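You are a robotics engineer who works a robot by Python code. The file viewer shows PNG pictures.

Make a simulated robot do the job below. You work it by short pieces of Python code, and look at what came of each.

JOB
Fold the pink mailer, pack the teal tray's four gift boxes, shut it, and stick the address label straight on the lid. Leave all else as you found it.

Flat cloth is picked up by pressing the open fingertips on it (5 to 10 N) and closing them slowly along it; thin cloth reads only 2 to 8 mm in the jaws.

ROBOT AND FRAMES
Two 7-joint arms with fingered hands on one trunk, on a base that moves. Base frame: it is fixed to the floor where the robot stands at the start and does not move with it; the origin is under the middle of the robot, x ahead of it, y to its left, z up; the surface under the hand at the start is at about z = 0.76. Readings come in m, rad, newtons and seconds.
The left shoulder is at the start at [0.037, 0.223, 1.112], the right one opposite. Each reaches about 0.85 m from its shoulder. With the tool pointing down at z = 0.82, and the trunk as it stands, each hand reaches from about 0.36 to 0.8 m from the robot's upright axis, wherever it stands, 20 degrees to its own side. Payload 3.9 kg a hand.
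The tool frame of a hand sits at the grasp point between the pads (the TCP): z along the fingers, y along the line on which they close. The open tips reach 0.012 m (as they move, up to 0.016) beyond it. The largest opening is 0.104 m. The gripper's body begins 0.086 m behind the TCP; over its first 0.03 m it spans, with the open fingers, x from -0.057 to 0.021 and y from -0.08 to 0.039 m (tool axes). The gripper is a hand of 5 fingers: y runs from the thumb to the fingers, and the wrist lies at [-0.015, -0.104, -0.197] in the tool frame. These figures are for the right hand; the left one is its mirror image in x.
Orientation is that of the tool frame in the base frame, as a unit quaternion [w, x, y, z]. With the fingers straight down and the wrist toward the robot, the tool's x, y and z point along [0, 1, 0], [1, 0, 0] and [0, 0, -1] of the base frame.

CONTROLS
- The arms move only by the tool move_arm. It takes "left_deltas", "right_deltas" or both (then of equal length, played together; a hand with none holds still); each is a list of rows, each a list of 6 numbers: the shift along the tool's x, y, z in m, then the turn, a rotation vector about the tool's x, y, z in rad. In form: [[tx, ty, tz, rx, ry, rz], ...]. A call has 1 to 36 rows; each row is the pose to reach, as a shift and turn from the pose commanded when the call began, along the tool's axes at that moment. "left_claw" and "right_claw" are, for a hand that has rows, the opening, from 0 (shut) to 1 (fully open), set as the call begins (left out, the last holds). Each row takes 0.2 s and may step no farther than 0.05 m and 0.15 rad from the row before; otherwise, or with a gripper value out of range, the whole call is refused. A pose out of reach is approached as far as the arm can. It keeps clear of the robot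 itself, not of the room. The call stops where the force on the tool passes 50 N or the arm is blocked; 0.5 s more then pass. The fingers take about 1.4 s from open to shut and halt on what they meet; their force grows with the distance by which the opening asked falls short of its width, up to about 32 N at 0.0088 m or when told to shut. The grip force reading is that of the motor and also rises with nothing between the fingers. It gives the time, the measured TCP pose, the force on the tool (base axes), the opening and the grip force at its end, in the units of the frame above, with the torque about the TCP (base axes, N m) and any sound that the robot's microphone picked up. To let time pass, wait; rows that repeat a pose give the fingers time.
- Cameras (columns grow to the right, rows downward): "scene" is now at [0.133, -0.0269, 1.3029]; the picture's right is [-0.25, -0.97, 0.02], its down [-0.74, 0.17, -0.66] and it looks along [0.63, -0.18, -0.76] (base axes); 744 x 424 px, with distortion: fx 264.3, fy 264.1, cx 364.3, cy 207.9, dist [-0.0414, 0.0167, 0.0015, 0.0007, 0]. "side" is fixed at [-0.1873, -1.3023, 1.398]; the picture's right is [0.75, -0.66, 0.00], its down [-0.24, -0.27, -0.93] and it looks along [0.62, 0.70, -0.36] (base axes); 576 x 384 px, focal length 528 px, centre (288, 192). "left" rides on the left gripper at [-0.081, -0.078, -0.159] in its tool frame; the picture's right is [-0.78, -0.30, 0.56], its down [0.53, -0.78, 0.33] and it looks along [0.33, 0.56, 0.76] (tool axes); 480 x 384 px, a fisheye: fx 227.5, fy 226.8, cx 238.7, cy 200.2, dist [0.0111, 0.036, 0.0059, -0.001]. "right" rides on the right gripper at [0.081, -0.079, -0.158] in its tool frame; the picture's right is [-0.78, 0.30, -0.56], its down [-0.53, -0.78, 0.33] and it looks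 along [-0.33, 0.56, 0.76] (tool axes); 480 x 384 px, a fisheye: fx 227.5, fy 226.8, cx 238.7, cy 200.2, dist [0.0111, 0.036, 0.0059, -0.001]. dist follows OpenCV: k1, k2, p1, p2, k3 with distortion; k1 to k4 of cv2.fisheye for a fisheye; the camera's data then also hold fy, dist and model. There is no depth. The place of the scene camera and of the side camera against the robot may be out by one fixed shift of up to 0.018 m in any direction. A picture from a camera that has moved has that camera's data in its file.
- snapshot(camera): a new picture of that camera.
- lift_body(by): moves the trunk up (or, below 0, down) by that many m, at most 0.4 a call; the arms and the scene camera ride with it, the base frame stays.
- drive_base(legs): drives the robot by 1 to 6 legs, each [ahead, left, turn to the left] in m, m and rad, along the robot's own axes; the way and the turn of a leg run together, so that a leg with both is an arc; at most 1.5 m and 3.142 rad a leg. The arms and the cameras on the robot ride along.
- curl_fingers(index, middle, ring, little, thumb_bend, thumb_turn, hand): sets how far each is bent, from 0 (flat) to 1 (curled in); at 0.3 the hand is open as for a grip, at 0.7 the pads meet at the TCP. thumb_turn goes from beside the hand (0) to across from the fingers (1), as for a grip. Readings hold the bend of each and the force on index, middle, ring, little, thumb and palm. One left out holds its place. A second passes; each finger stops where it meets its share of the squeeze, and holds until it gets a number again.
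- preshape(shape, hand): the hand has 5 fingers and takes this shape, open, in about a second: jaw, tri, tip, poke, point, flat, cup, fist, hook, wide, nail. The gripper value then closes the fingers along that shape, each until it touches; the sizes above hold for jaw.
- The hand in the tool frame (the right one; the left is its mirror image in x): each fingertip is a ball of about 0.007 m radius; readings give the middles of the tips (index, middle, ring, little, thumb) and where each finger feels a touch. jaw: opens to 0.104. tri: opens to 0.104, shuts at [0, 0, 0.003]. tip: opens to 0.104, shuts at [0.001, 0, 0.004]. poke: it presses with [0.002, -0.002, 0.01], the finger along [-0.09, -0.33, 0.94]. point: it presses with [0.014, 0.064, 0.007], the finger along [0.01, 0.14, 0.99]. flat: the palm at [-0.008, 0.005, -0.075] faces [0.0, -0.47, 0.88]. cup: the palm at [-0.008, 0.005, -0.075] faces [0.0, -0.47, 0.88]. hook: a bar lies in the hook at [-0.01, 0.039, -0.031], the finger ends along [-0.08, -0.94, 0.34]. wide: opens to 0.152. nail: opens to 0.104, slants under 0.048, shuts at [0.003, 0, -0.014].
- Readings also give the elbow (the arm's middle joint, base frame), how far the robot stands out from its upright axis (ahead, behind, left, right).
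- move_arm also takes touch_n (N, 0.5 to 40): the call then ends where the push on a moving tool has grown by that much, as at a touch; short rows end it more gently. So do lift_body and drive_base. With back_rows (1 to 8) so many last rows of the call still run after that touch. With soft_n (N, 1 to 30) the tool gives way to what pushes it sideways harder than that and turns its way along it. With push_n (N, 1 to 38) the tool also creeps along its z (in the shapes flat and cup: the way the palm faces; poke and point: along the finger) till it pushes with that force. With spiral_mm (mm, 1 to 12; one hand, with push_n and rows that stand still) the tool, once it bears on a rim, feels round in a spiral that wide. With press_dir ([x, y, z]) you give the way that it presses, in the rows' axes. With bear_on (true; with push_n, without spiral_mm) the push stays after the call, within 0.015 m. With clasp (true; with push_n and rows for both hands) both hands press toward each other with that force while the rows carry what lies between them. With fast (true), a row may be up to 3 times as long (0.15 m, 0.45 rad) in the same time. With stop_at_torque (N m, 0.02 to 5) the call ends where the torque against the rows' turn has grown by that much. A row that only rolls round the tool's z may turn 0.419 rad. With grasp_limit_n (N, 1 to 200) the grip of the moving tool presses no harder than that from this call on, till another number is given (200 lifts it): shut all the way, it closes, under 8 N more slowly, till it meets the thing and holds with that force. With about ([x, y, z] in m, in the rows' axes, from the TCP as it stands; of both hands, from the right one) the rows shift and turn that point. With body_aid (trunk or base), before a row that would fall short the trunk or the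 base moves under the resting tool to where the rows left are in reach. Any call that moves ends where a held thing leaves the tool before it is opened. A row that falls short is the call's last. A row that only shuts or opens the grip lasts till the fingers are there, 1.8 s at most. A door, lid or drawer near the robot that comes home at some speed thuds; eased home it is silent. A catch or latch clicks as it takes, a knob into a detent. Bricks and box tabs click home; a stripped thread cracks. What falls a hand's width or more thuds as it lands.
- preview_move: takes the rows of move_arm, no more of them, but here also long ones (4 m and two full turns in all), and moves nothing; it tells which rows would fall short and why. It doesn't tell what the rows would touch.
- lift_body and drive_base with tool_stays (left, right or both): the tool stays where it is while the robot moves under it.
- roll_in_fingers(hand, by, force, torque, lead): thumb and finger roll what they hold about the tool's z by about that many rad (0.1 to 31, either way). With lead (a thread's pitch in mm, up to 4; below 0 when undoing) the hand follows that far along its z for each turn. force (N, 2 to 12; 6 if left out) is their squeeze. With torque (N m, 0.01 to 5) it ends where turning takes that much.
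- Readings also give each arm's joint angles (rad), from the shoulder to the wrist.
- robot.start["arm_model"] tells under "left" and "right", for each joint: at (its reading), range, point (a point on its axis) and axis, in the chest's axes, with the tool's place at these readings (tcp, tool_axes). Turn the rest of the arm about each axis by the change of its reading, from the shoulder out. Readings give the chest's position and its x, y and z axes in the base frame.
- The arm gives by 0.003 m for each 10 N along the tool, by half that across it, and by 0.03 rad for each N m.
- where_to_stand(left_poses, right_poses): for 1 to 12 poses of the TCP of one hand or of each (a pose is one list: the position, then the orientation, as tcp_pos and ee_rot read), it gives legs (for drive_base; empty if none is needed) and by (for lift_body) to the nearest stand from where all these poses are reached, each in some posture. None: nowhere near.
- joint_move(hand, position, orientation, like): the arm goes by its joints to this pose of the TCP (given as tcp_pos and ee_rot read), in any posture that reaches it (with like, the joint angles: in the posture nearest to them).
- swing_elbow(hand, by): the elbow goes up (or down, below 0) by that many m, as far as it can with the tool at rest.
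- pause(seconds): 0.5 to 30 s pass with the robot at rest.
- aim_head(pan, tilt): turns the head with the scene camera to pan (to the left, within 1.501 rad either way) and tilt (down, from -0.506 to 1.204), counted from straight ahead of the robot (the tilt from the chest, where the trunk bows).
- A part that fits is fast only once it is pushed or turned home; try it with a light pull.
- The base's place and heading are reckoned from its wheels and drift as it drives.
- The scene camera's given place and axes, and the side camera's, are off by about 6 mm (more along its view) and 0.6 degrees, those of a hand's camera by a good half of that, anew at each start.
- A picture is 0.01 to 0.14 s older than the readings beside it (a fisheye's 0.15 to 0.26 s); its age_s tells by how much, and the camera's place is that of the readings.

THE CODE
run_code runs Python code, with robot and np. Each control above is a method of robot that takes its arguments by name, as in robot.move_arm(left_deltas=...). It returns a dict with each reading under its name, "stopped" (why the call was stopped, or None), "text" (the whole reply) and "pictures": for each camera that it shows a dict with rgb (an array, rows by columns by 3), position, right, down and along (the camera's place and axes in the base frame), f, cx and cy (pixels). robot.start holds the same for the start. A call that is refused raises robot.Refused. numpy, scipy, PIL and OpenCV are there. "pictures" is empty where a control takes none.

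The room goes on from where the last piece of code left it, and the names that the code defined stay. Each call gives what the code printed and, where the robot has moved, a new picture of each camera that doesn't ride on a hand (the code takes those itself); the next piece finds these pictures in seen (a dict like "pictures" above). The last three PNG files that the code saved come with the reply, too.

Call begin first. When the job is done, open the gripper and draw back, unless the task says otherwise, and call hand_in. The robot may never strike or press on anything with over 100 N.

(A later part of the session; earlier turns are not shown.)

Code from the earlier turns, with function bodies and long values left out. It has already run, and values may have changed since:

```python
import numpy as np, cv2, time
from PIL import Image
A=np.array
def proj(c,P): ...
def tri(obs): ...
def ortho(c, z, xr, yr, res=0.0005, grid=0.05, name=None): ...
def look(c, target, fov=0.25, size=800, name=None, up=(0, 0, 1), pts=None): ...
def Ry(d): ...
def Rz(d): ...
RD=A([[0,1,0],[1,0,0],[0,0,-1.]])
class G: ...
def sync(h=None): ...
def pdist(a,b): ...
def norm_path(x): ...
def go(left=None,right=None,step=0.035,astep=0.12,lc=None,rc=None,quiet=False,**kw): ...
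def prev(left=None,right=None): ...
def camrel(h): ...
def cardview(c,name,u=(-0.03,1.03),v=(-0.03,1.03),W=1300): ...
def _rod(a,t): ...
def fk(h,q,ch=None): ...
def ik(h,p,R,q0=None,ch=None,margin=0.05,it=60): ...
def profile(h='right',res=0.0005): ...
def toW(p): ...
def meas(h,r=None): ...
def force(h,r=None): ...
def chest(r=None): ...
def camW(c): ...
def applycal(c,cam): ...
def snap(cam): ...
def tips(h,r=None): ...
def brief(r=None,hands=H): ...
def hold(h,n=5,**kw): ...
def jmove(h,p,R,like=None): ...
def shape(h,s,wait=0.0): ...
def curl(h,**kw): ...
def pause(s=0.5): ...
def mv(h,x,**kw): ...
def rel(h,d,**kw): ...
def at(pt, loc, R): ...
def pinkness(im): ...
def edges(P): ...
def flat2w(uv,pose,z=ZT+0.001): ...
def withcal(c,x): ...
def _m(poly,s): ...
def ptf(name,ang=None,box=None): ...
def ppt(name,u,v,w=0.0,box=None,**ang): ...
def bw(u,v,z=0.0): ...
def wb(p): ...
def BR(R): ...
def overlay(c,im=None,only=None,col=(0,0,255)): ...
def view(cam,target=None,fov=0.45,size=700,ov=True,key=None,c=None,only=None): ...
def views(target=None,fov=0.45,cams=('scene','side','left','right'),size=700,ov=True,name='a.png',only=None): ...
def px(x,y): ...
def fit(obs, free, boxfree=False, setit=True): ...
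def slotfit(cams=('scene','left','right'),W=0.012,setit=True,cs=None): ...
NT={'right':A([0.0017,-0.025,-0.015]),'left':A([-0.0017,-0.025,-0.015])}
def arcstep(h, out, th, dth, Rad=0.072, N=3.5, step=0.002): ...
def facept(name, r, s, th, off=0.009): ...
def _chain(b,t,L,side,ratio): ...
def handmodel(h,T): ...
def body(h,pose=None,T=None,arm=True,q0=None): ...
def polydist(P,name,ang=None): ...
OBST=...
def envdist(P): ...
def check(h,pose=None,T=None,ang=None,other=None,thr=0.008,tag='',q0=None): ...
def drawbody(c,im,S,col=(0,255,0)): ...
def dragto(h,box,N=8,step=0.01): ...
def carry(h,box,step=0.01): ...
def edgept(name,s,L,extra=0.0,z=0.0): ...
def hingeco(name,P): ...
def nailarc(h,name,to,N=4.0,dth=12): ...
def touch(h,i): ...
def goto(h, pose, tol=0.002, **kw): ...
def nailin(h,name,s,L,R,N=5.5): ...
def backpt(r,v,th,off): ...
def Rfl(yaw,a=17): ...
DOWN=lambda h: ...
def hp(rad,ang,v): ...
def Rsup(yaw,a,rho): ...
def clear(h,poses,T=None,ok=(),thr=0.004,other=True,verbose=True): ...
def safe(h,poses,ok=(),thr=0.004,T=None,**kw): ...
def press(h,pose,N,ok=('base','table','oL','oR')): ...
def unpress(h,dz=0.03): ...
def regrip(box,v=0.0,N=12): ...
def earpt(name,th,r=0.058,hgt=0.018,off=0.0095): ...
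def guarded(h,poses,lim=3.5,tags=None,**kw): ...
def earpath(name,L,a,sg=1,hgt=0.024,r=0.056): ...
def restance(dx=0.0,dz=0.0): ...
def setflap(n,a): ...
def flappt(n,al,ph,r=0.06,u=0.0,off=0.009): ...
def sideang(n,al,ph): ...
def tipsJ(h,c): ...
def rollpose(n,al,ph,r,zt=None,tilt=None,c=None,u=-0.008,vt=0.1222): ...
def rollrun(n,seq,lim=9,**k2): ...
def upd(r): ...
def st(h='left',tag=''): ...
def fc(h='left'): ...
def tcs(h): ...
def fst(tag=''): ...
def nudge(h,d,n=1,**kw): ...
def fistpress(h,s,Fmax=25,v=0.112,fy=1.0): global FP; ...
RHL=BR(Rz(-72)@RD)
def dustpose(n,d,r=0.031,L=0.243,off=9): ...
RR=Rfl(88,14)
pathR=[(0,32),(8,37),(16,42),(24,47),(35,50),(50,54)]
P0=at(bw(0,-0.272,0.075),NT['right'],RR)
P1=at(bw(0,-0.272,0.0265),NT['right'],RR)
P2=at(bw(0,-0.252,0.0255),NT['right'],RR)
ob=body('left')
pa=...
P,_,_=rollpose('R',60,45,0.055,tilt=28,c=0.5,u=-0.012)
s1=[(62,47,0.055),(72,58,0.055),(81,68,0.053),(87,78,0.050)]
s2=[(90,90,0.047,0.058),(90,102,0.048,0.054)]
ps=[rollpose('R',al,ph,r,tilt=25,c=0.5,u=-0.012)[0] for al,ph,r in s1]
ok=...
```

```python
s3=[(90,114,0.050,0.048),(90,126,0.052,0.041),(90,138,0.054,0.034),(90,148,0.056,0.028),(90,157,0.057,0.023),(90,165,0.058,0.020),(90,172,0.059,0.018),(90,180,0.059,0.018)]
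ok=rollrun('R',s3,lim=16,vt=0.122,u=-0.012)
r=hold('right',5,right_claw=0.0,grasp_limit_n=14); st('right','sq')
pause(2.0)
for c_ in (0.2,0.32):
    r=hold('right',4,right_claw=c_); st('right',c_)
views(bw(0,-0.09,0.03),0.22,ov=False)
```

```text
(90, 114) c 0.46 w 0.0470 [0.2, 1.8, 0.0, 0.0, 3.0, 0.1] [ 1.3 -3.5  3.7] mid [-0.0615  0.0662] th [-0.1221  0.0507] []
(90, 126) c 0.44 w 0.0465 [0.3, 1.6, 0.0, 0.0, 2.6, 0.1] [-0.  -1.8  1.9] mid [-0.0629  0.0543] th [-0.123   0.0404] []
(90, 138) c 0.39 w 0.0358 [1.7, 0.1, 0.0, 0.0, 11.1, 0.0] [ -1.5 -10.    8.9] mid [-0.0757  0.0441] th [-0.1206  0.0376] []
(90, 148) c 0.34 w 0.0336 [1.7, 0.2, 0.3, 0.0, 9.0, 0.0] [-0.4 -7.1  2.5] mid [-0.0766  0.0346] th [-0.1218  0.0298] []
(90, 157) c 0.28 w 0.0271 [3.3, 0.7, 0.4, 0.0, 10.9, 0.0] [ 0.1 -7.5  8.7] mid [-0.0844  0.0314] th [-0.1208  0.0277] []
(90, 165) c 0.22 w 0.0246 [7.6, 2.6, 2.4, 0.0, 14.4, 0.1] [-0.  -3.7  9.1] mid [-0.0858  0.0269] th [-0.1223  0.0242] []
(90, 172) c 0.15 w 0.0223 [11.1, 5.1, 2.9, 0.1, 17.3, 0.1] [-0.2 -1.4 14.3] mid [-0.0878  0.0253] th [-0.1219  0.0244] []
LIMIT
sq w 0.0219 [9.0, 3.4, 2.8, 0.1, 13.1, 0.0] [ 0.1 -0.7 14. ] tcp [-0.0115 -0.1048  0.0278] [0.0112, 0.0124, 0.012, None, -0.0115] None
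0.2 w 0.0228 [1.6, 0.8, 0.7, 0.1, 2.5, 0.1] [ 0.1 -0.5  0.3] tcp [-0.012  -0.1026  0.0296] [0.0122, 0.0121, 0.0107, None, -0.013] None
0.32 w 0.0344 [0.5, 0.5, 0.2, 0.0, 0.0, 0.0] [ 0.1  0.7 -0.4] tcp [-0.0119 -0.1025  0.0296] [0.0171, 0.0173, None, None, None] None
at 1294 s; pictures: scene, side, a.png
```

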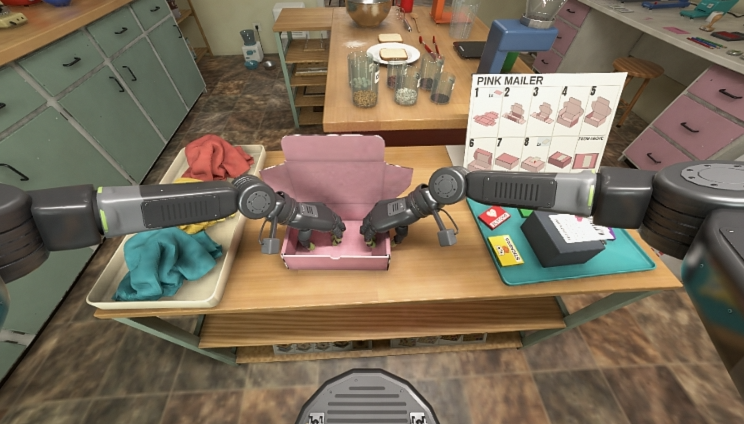

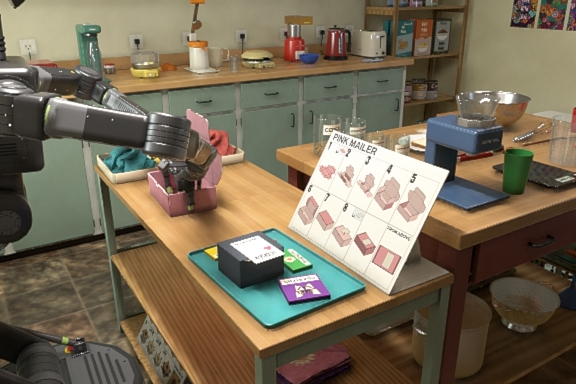

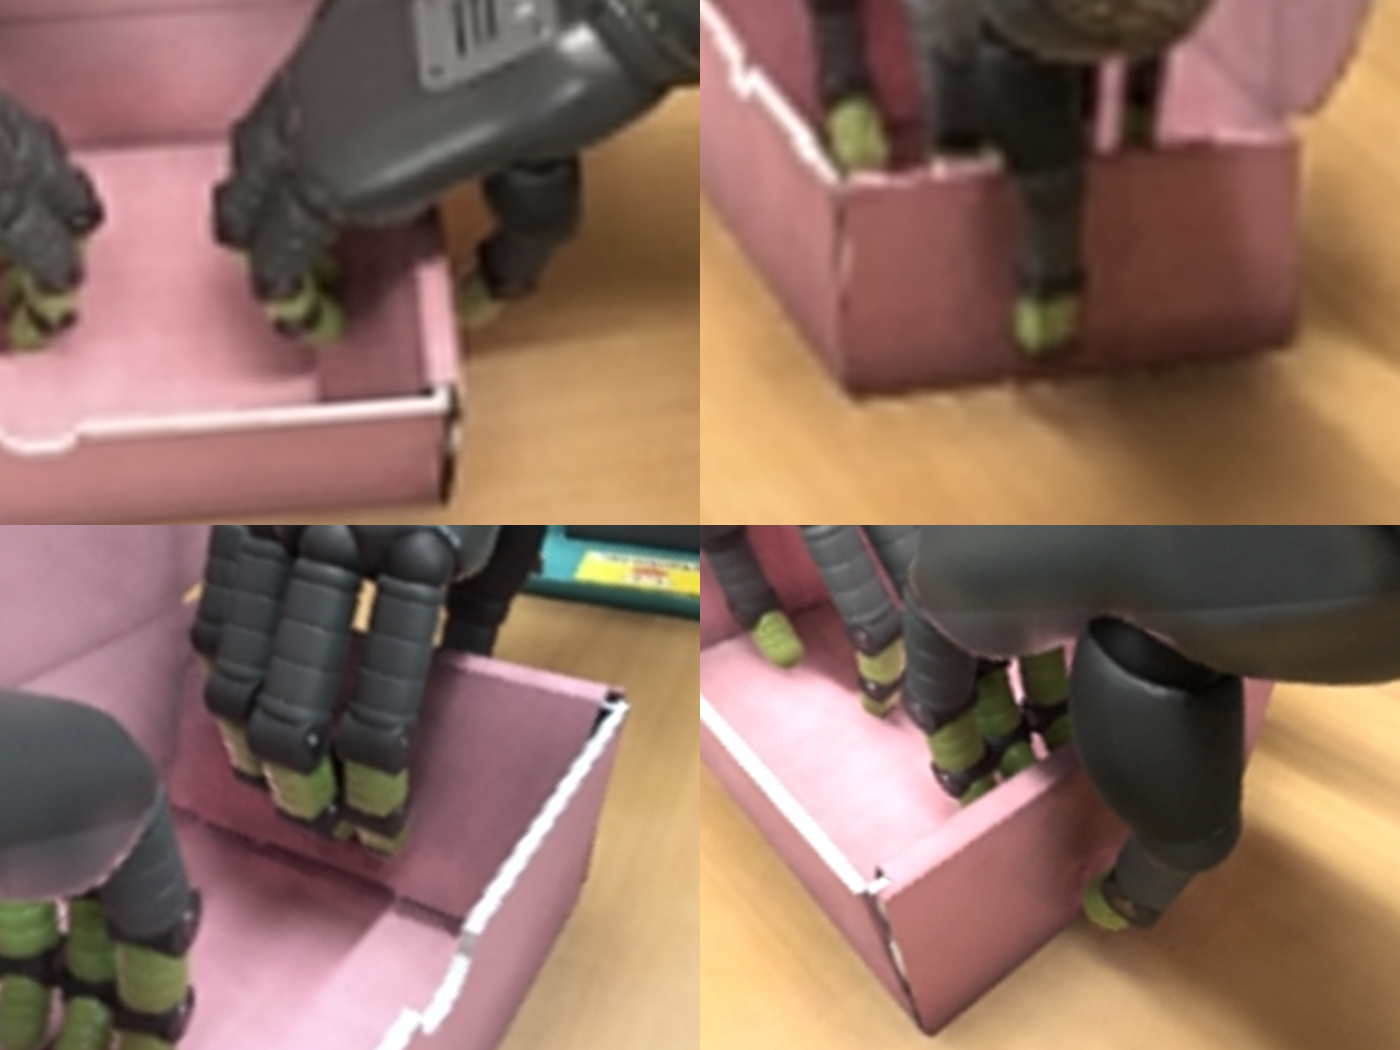

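```python
sync('right'); RPR=Rfl(90,0)
mv('right',(bw(-0.012,-0.103,0.018),RPR),quiet=True,step=0.003); st('right')
for c_,v,z in ((0.26,-0.1045,0.018),(0.21,-0.1065,0.019),(0.16,-0.1085,0.020),(0.11,-0.110,0.021),(0.0,-0.111,0.0215)):
    r=mv('right',[(bw(-0.012,v,z),RPR)]*4,quiet=True,rc=c_,grasp_limit_n=20); st('right',c_)
views(bw(0,-0.09,0.03),0.22,ov=False)
```

```text
w 0.0339 [6.9, 1.7, 0.9, 0.1, 0.1, 0.0] [-0.3  4.1  8.6] tcp [-0.0123 -0.1038  0.0138] [0.0228, 0.0186, 0.0171, None, None] None
0.26 w 0.0286 [10.9, 2.9, 2.1, 0.0, 7.5, 0.0] [1.1 2.7 8.4] tcp [-0.0113 -0.1047  0.0147] [0.0206, 0.0169, 0.0156, None, -0.011] None
0.21 w 0.0236 [11.2, 4.5, 1.1, 0.1, 6.3, 0.0] [-0.1  3.7  6. ] tcp [-0.0107 -0.1073  0.0143] [0.0171, 0.0141, 0.0141, None, -0.0081] None
!! right off by 0.0061 m 0.009 rad
0.16 w 0.0185 [11.2, 4.7, 1.6, 0.8, 10.2, 0.0] [-0.5  3.1  4.5] tcp [-0.0124 -0.1086  0.0139] [0.0139, 0.0121, 0.0119, 0.01, -0.0051] None
!! right off by 0.0072 m 0.010 rad
0.11 w 0.0133 [9.5, 3.1, 1.2, 0.8, 8.8, 0.0] [1.6 1.6 2.9] tcp [-0.0115 -0.112   0.0141] [0.011, 0.0087, 0.0081, 0.0078, -0.0032] None
!! right off by 0.0075 m 0.010 rad
0.0 w 0.0113 [15.5, 4.4, 1.7, 0.7, 13.1, 0.0] [2.2 2.6 0.6] tcp [-0.0121 -0.1127  0.0142] [0.0091, 0.0078, 0.0076, 0.0078, -0.0023] None
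at 1302 s; pictures: scene, side, a.png
```

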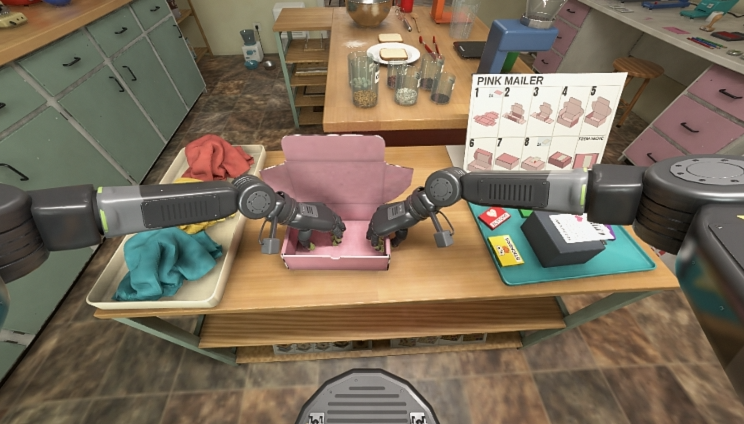

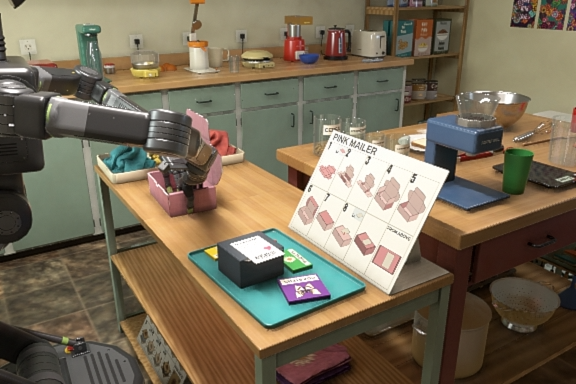

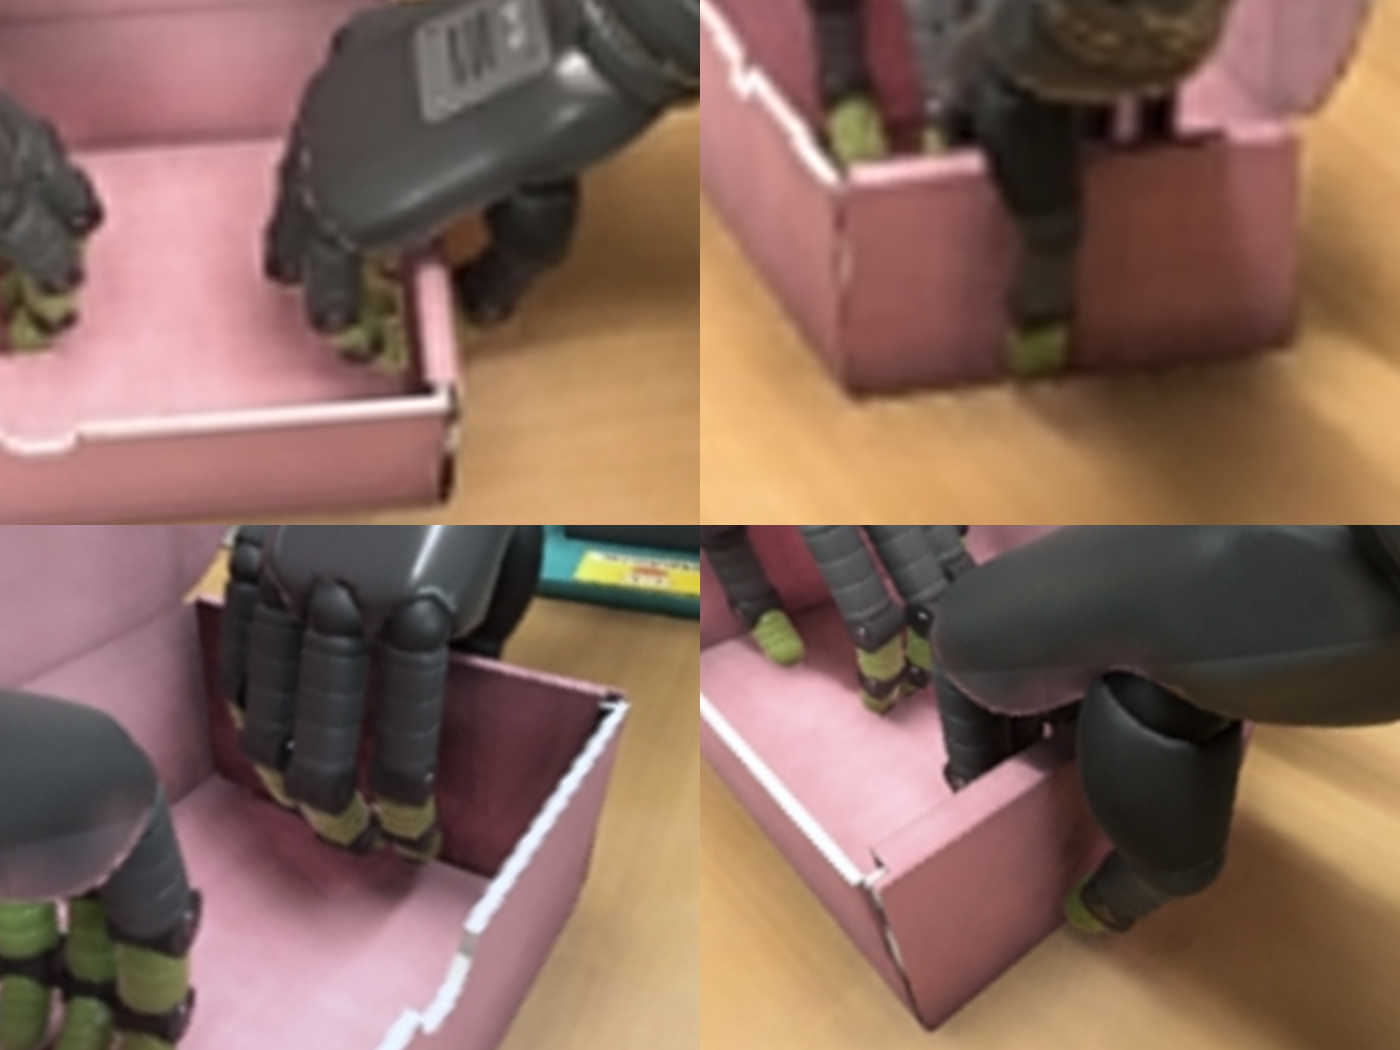

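```python
hold('right',3,right_claw=0.14); nudge('right',[0,0,0.003],2); st('right'); sync('right')
r=hold('right',7,right_claw=0.0,grasp_limit_n=28); st('right','sq')
for c_ in (0.2,0.34):
    r=hold('right',4,right_claw=c_); st('right',c_)
sync('right')
ok=guarded('right',[(bw(-0.012,-0.111,z),RPR) for z in (0.06,0.11)],lim=2,step=0.012)
G.ang.update(sideang('R',90,180))
views(bw(0,-0.09,0.03),0.22,ov=False)
```

```text
** heard: click, click
 w 0.0152 [0.6, 0.4, 0.1, 0.0, 0.3, 0.1] [ 0.   0.3 -0.5] tcp [-0.0121 -0.114   0.0157] [0.0086, 0.0081, None, None, -0.0009] None
sq w 0.0101 [12.6, 5.0, 3.9, 1.8, 22.3, 0.0] [-0.1  1.8  0.3] tcp [-0.0115 -0.113   0.0172] [0.0078, 0.0082, 0.0086, 0.008, -0.0017] None
0.2 w 0.0217 [0.0, 0.0, 0.1, 0.0, 0.0, 0.0] [-1.1  0.1 -1.3] tcp [-0.0111 -0.1134  0.0169] [] None
0.34 w 0.0356 [0.0, 0.0, 0.0, 0.0, 0.0, 0.1] [-0.2 -0.2 -0.6] tcp [-0.0111 -0.1134  0.0169] [] None
0 [0.0, 0.0, 0.0, 0.0, 0.0, 0.1] [-0.1 -0.5 -0.2] []
1 [0.1, 0.1, 0.0, 0.1, 0.1, 0.1] [0.2 0.2 0.8] []
at 1311 s; pictures: scene, side, a.png
```

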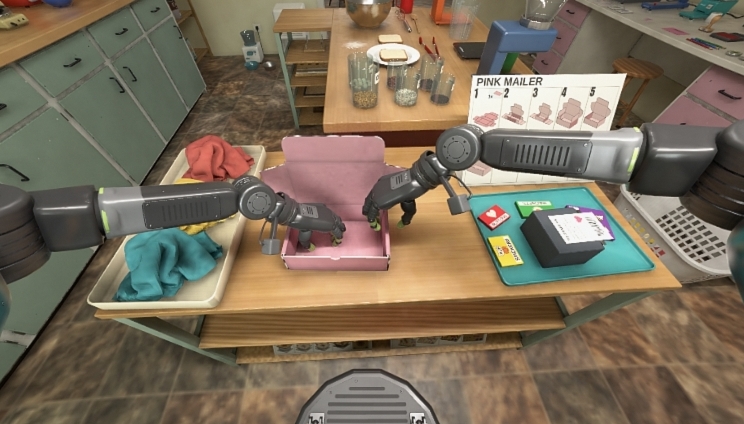

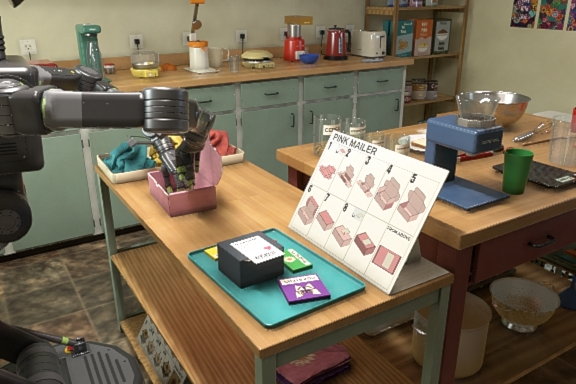

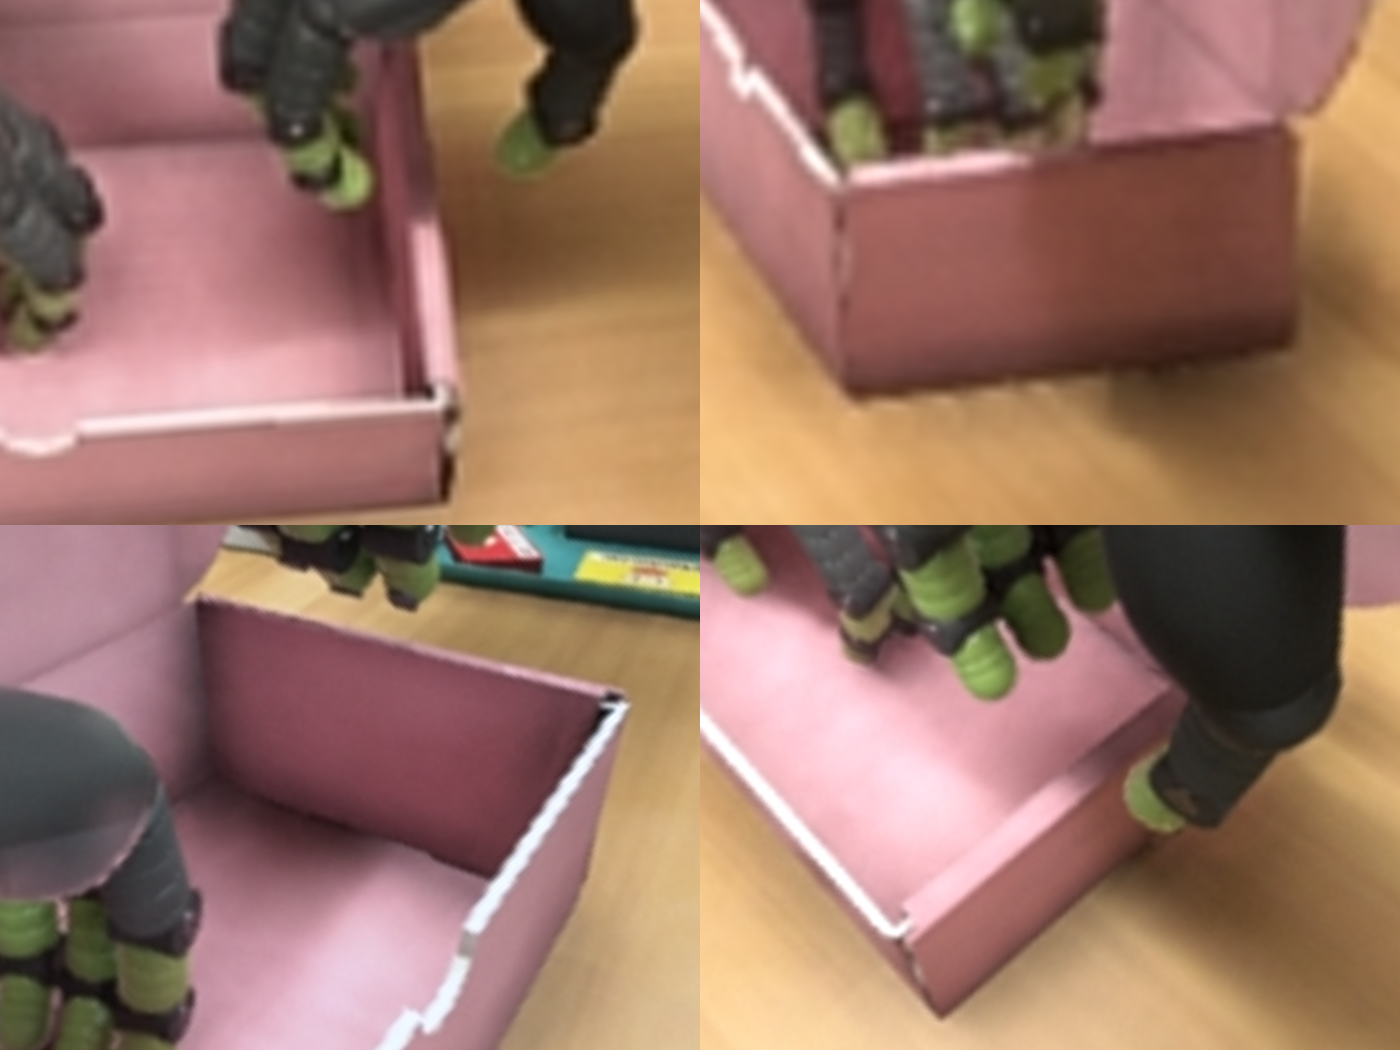

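```python
safe('right',(bw(-0.02,-0.14,0.15),RPR))
shape('right','fist',1.0); curl('right',thumb_bend=0.3,thumb_turn=1.0); pause(0.8); print(G.r['right_bend'])
if min(G.r['right_bend'][:3])<0.95: curl('right',index=1.0,middle=1.0,ring=1.0); pause(0.8)
sync('right')
fistpress('right',-1,20)
st('left')
views(bw(0,-0.09,0.03),0.22,ov=False)
```

```text
[1.0, 1.0, 1.0, 1.0, 0.33, 0.99]
touch [-0.0005 -0.1112  0.0804] [0.1, 2.8, 0.0, 0.0, 0.0, 0.1] [-0.2 -0.6  3.6] [None, [-0.0002, -0.1076, 0.0755], None]
0 [-0.0004 -0.111   0.0802] [0.1, 4.9, 0.1, 0.0, 0.0, 0.1] [-1.  -0.4  4.3] [None, [-0.0003, -0.1093, 0.0762], None]
1 [-0.0015 -0.1096  0.0791] [0.1, 7.7, 0.0, 0.1, 0.1, 0.1] [-1.9 -0.1  7.8] [None, [-0.0021, -0.1079, 0.0751], None]
2 [-0.0001 -0.1093  0.0794] [0.1, 11.6, 0.1, 0.1, 0.1, 0.0] [-1.7 -0.1 11.6] [None, [-0.0003, -0.1078, 0.0754], None]
3 [-0.     -0.109   0.0791] [0.0, 13.5, 0.1, 0.0, 0.1, 0.0] [-2.5 -0.6 12.9] [None, [-0.0004, -0.1079, 0.0753], None]
4 [-0.001  -0.1078  0.0787] [0.1, 16.8, 0.0, 0.1, 0.0, 0.0] [-3.5 -1.3 16.8] [None, [-0.0013, -0.1078, 0.075], None]
5 [-0.0009 -0.1076  0.0785] [0.0, 19.0, 0.0, 0.1, 0.0, 0.0] [-3.3 -0.1 19.5] [None, [-0.0008, -0.1077, 0.0744], None]
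6 [-0.0002 -0.1074  0.079 ] [0.1, 21.5, 0.1, 0.0, 0.1, 0.0] [-3.  -0.1 22.3] [None, [0.0001, -0.1079, 0.0746], None]
back [-0.0002 -0.1123  0.0776] [0.0, 0.2, 0.0, 0.0, 0.0, 0.0] [-0.3  0.1  0.3] [None, [-0.0001, -0.1132, 0.0742], None]
 w 0.0444 [9.2, 2.5, 0.0, 0.1, 8.9, 0.0] [ 0.9  0.7 20. ] tcp [-0.0081  0.041   0.0143] [0.0303, 0.0287, None, None, -0.0323] None
at 1332 s; pictures: scene, side, a.png
```

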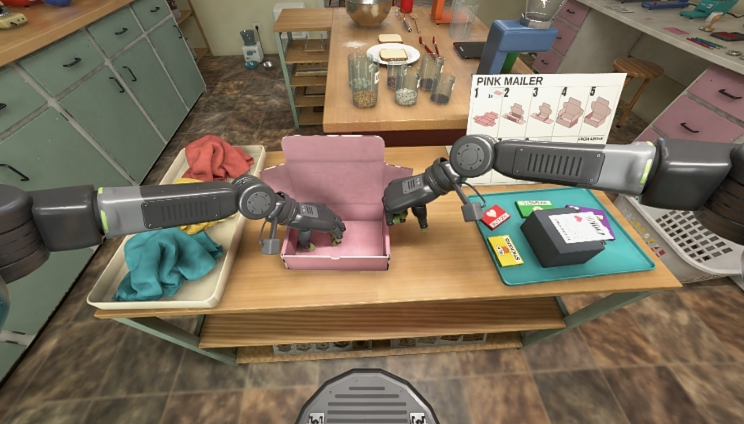

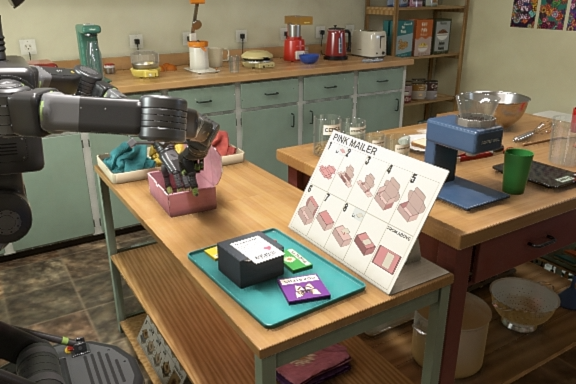

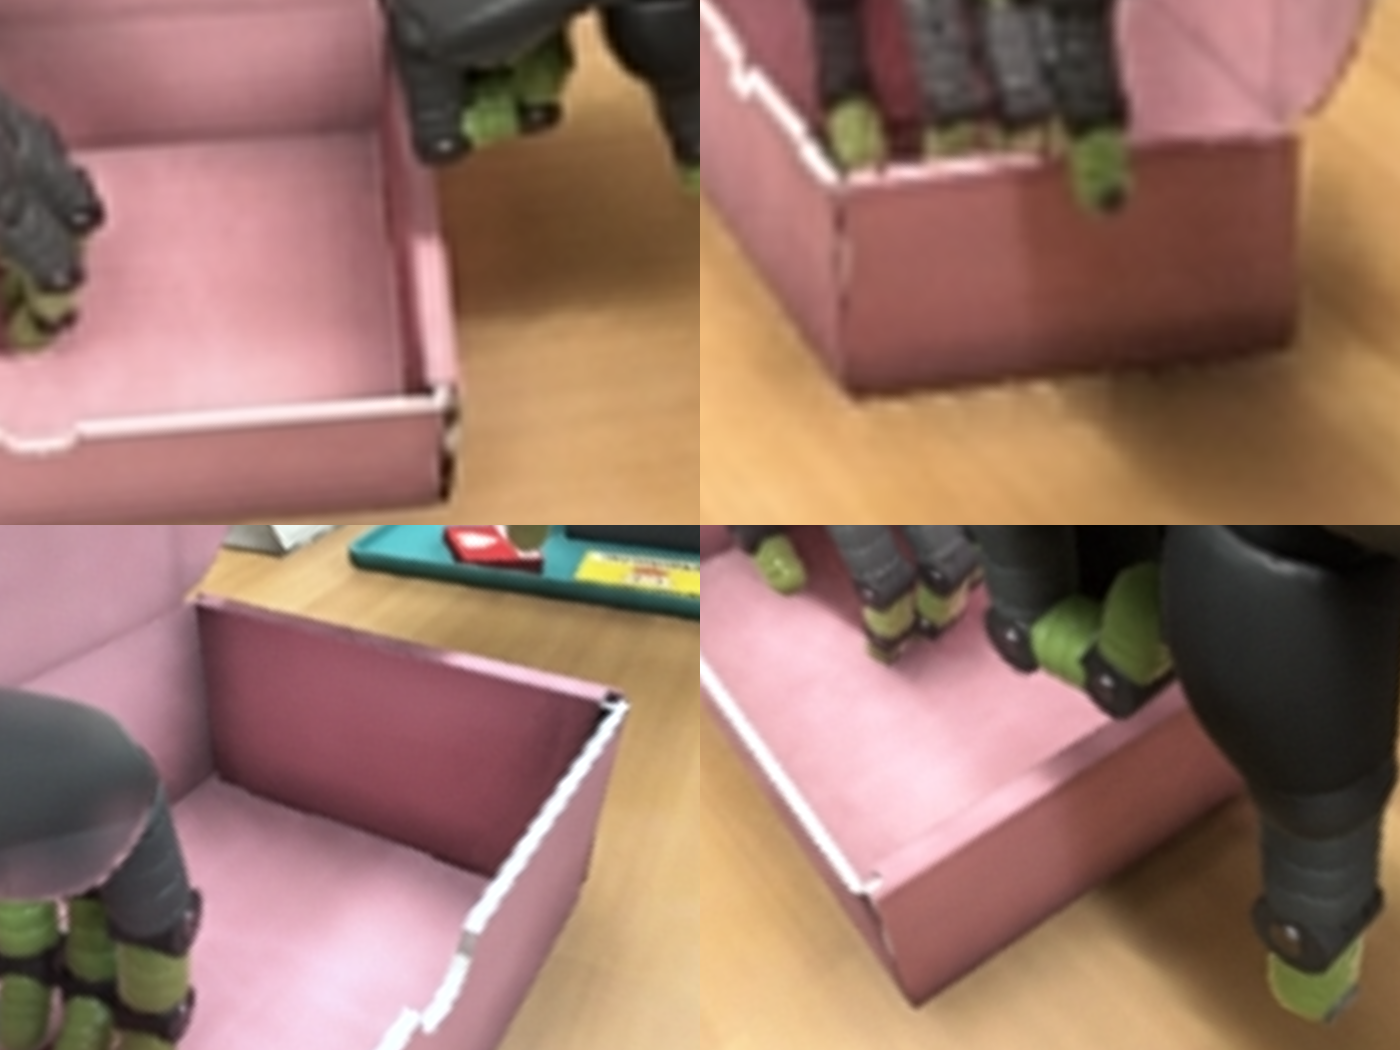

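```python
unpress('left',0.03)
safe('left',[(bw(-0.02,0.045,0.14),RHL),(bw(-0.07,0.17,0.19),BR(Rz(-45)@RD))])
safe('right',[(bw(-0.03,-0.2,0.16),RPR),(A([0.47,-0.36,0.95]),Rz(10)@RD)])
shape('right','jaw',0.8); hold('right',3,right_claw=1.0)
c1=snap('right')
safe('right',[(A([0.53,-0.50,0.93]),Rz(0)@RD)])
c2=snap('right')
safe('right',[(A([0.50,-0.66,0.93]),Rz(0)@RD)])
c3=snap('right')
safe('right',[(A([0.50,-0.45,0.95]),Rz(10)@RD)])
c4=snap('right')
ims=[ortho(c,0.775,(0.38,0.72),(-0.72,-0.27),res=0.00065) for c in (c1,c2,c3,c4)]
Image.fromarray(np.vstack([np.hstack(ims[:2]),np.hstack(ims[2:])])).save('a.png')
print([c['position'] for c in (c1,c2,c3,c4)],ims[0].shape)
```

```text
!! left off by 0.0137 m 0.015 rad
[array([ 0.3788, -0.2941,  1.1073]), array([ 0.4502, -0.4184,  1.0861]), array([ 0.4202, -0.5787,  1.0866]), array([ 0.4078, -0.3814,  1.1069])] (524, 693, 3)
at 1355 s; pictures: scene, side, a.png
```

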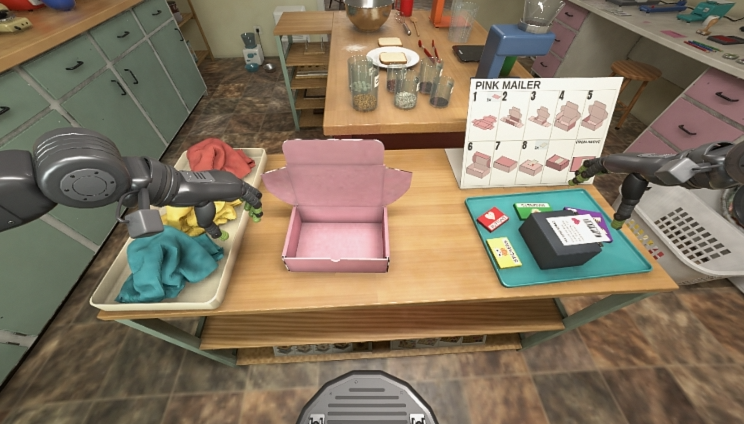

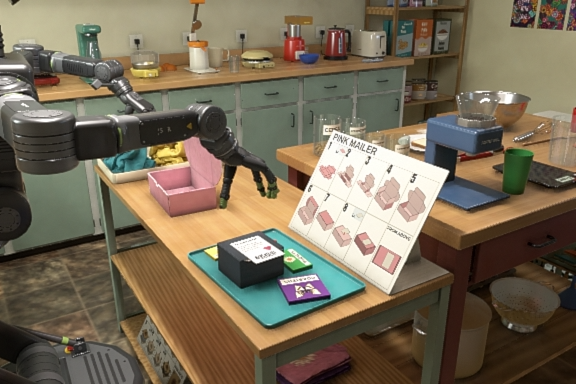

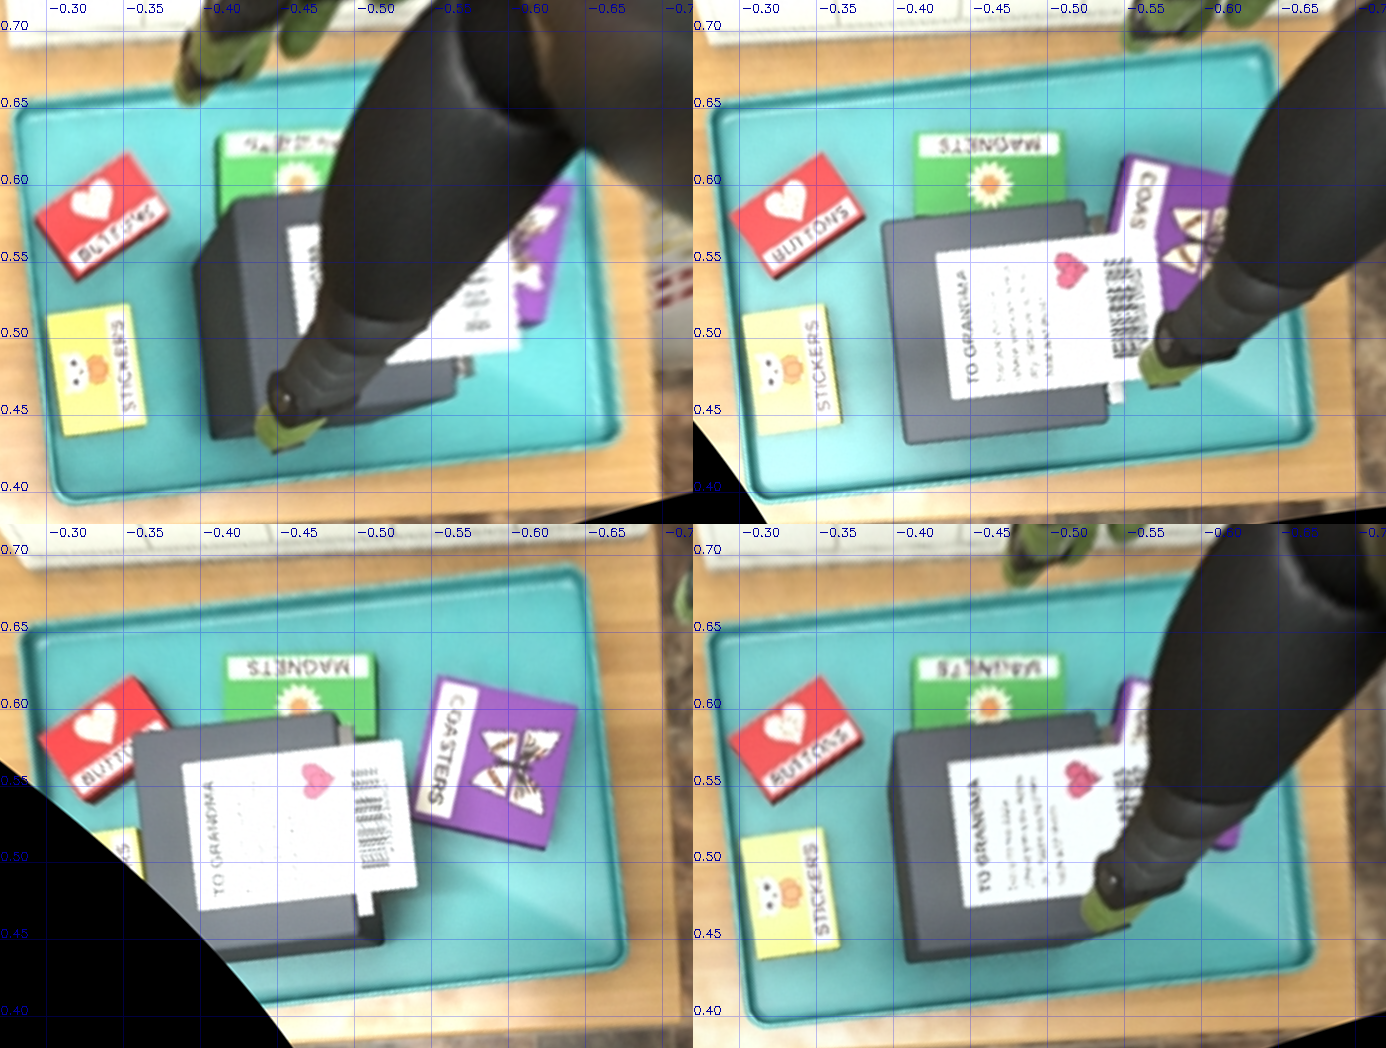

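```python
def opx(c,col,row,z=0.775,xr=0.72,yr=-0.27,res=0.00065): return (c,proj(c,A([xr-row*res,yr-col*res,z])))
def T3(name,obs):
    p,e=tri([opx(*o) for o in obs]); print(name,p,e); return p
red=[T3('red top',[(c1,127,153),(c2,129,153),(c3,130,152),(c4,128,153)]),T3('red right',[(c1,168,212),(c2,171,213),(c4,169,213)]),T3('red bot',[(c1,76,274),(c2,81,274),(c3,86,274),(c4,78,274)]),T3('red left',[(c1,35,215),(c2,37,214),(c3,39,214),(c4,36,215)])]
yel=[T3('y',[(c1,46,314),(c2,49,314),(c4,47,314)]),T3('y',[(c1,129,304),(c2,131,304),(c3,138,304),(c4,130,304)]),T3('y',[(c1,146,424),(c2,149,424),(c4,147,424)]),T3('y',[(c1,64,436),(c2,67,435),(c4,65,436)])]
T3('g',[(c1,219,131),(c2,221,131),(c3,224,130),(c4,220,131)]);T3('g',[(c2,372,131),(c3,374,130),(c4,371,131)])
safe('right',[(A([0.58,-0.50,0.94]),Rz(0)@Ry(15)@RD)])
c5=snap('right'); print(c5['position'])
safe('right',[(A([0.58,-0.62,0.94]),Rz(-20)@Ry(15)@RD)])
c6=snap('right'); print(c6['position'])
ims=[ortho(c,0.775,(0.38,0.72),(-0.72,-0.27),res=0.00065) for c in (c5,c6)]
sd=snap('side'); ims2=[look(sd,(0.58,-0.52,0.77),0.3,693)['rgb'],look(snap('scene'),(0.55,-0.38,0.77),0.3,693)['rgb']]
Image.fromarray(np.vstack([np.hstack(ims),np.hstack(ims2)])).save('a.png')
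```

```text
red top [ 0.6222 -0.3531  0.7727] [0.0001, 0.0004, 0.0004, 0.0002]
red right [ 0.5836 -0.3802  0.7714] [0.0007, 0.0007, 0.0004]
red bot [ 0.5447 -0.3199  0.7678] [0.0006, 0.0008, 0.0001, 0.0005]
red left [ 0.5822 -0.2927  0.7719] [0.0001, 0.0001, 0.0003, 0.0003]
y [ 0.517  -0.3     0.7713] [0.0003, 0.0006, 0.0003]
y [ 0.5245 -0.3544  0.7686] [0.0008, 0.0009, 0.0006, 0.0005]
y [ 0.4447 -0.3658  0.7714] [0.0004, 0.0006, 0.0004]
y [ 0.4371 -0.3118  0.7707] [0.0002, 0.0003, 0.0004]
g [ 0.6376 -0.4136  0.7712] [0.0002, 0.0004, 0.0004, 0.0002]
g [ 0.6369 -0.5125  0.7721] [0.0004, 0.0004, 0.0002]
[ 0.5456 -0.4179  1.1114]
[ 0.5729 -0.5322  1.1108]
at 1363 s; pictures: scene, side, a.png
```

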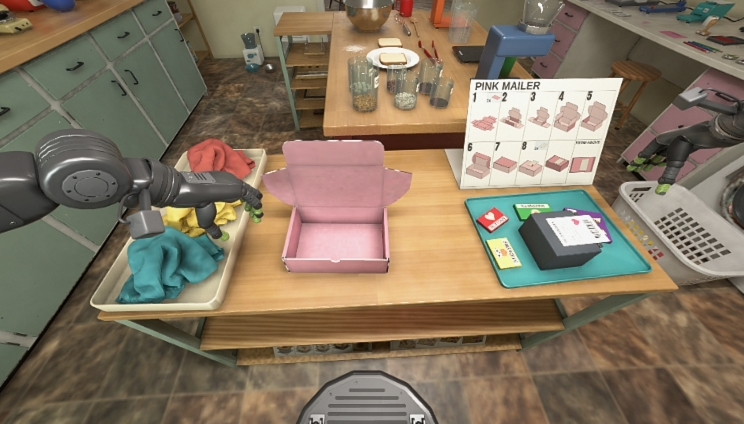

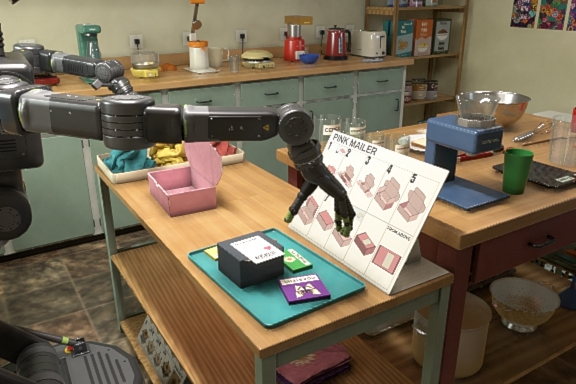

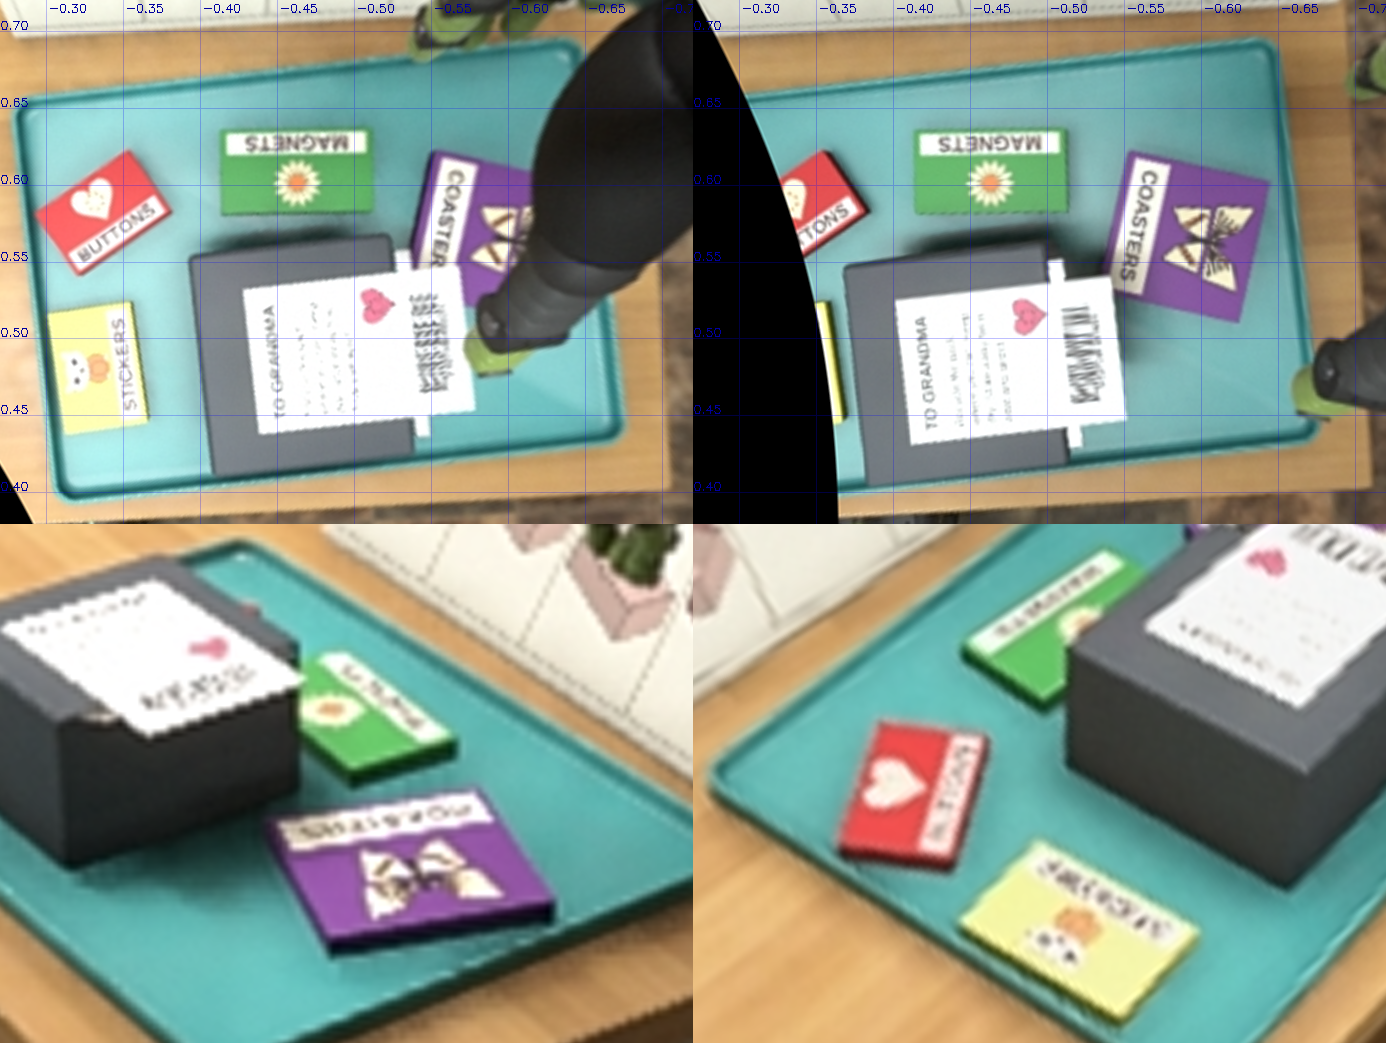

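```python
OBST['disp']=(A([0.499,-0.4574,0.80]),A([0.060,0.055,0.036]),0.112)
OBST['label']=(A([0.511,-0.528,0.836]),A([0.052,0.019,0.002]),0.112)
def gpose(c,yaw,z,dx=0.0,a=0.8):
    R=Rz(yaw)@Ry(-a)@RD; return (A([c[0],c[1],z])+R[:,0]*dx,R)
PUR=(0.566,-0.589)
for z in (0.87,0.82,0.776): check('right',gpose(PUR,-12.6,z,-0.006),tag=str(z))
for yaw in (80,90):
    check('right',(bw(0.004,0.0,0.016),Rfl(yaw,0.8)),tag='place %d'%yaw,q0=[1.2,0.6,-1.4,1.6,1.6,-0.8,-0.6])
    check('right',(bw(0.0,0.0,0.12),Rfl(yaw,0.8)),tag='above %d'%yaw,q0=[1.2,0.6,-1.4,1.6,1.6,-0.8,-0.6])
safe('right',[(A([0.566,-0.60,0.90]),gpose(PUR,-12.6,0.9)[1]),gpose(PUR,-12.6,0.85,-0.006)],ok=('tray',))
views(A([0.566,-0.589,0.79]),0.28,ov=False)
```

```text
0.87 right ik 0mm 0.00 [ 1.3  1.3 -1.5  1.2  1.5 -0.7  0.2] 
0.82 right ik 0mm 0.00 [ 1.2  1.3 -1.5  1.1  1.5 -0.6  0.1] 
0.776 right ik 0mm 0.00 [ 1.1  1.2 -1.5  1.   1.6 -0.5  0.1]  table[middle3 5,thumb3 5,index3 5] tray[middle3 -13,thumb3 -13,index3 -13,ring3 -9] label[thumb1 19]
place 80 right ik 0mm 0.00 [ 1.1  0.3 -1.4  1.4  1.3 -0.8 -0.4]  table[middle3 5,thumb3 5,index3 5] base[middle3 3,thumb3 3,index3 4,ring3 7] B[little2 7,little3 7] lid[little1 6,little2 6]
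above 80 right ik 0mm 0.00 [ 1.3  0.3 -1.4  1.5  1.4 -1.  -0.2]  lid[little1 6,little2 6,little3 8,palm 8] tuck[little1 7]
place 90 right ik 0mm 0.00 [ 1.1  0.3 -1.4  1.3  1.5 -0.9 -0.7]  table[middle3 5,thumb3 5,index3 5] base[middle3 3,thumb3 3,index3 4,ring3 7] lid[wrist -0,forearm 7] tuck[wrist 0,forearm 7] dR[wrist 0,forearm 7]
above 90 right ik 0mm 0.00 [ 1.3  0.3 -1.4  1.5  1.6 -1.  -0.5]
at 1368 s; pictures: scene, side, a.png
```

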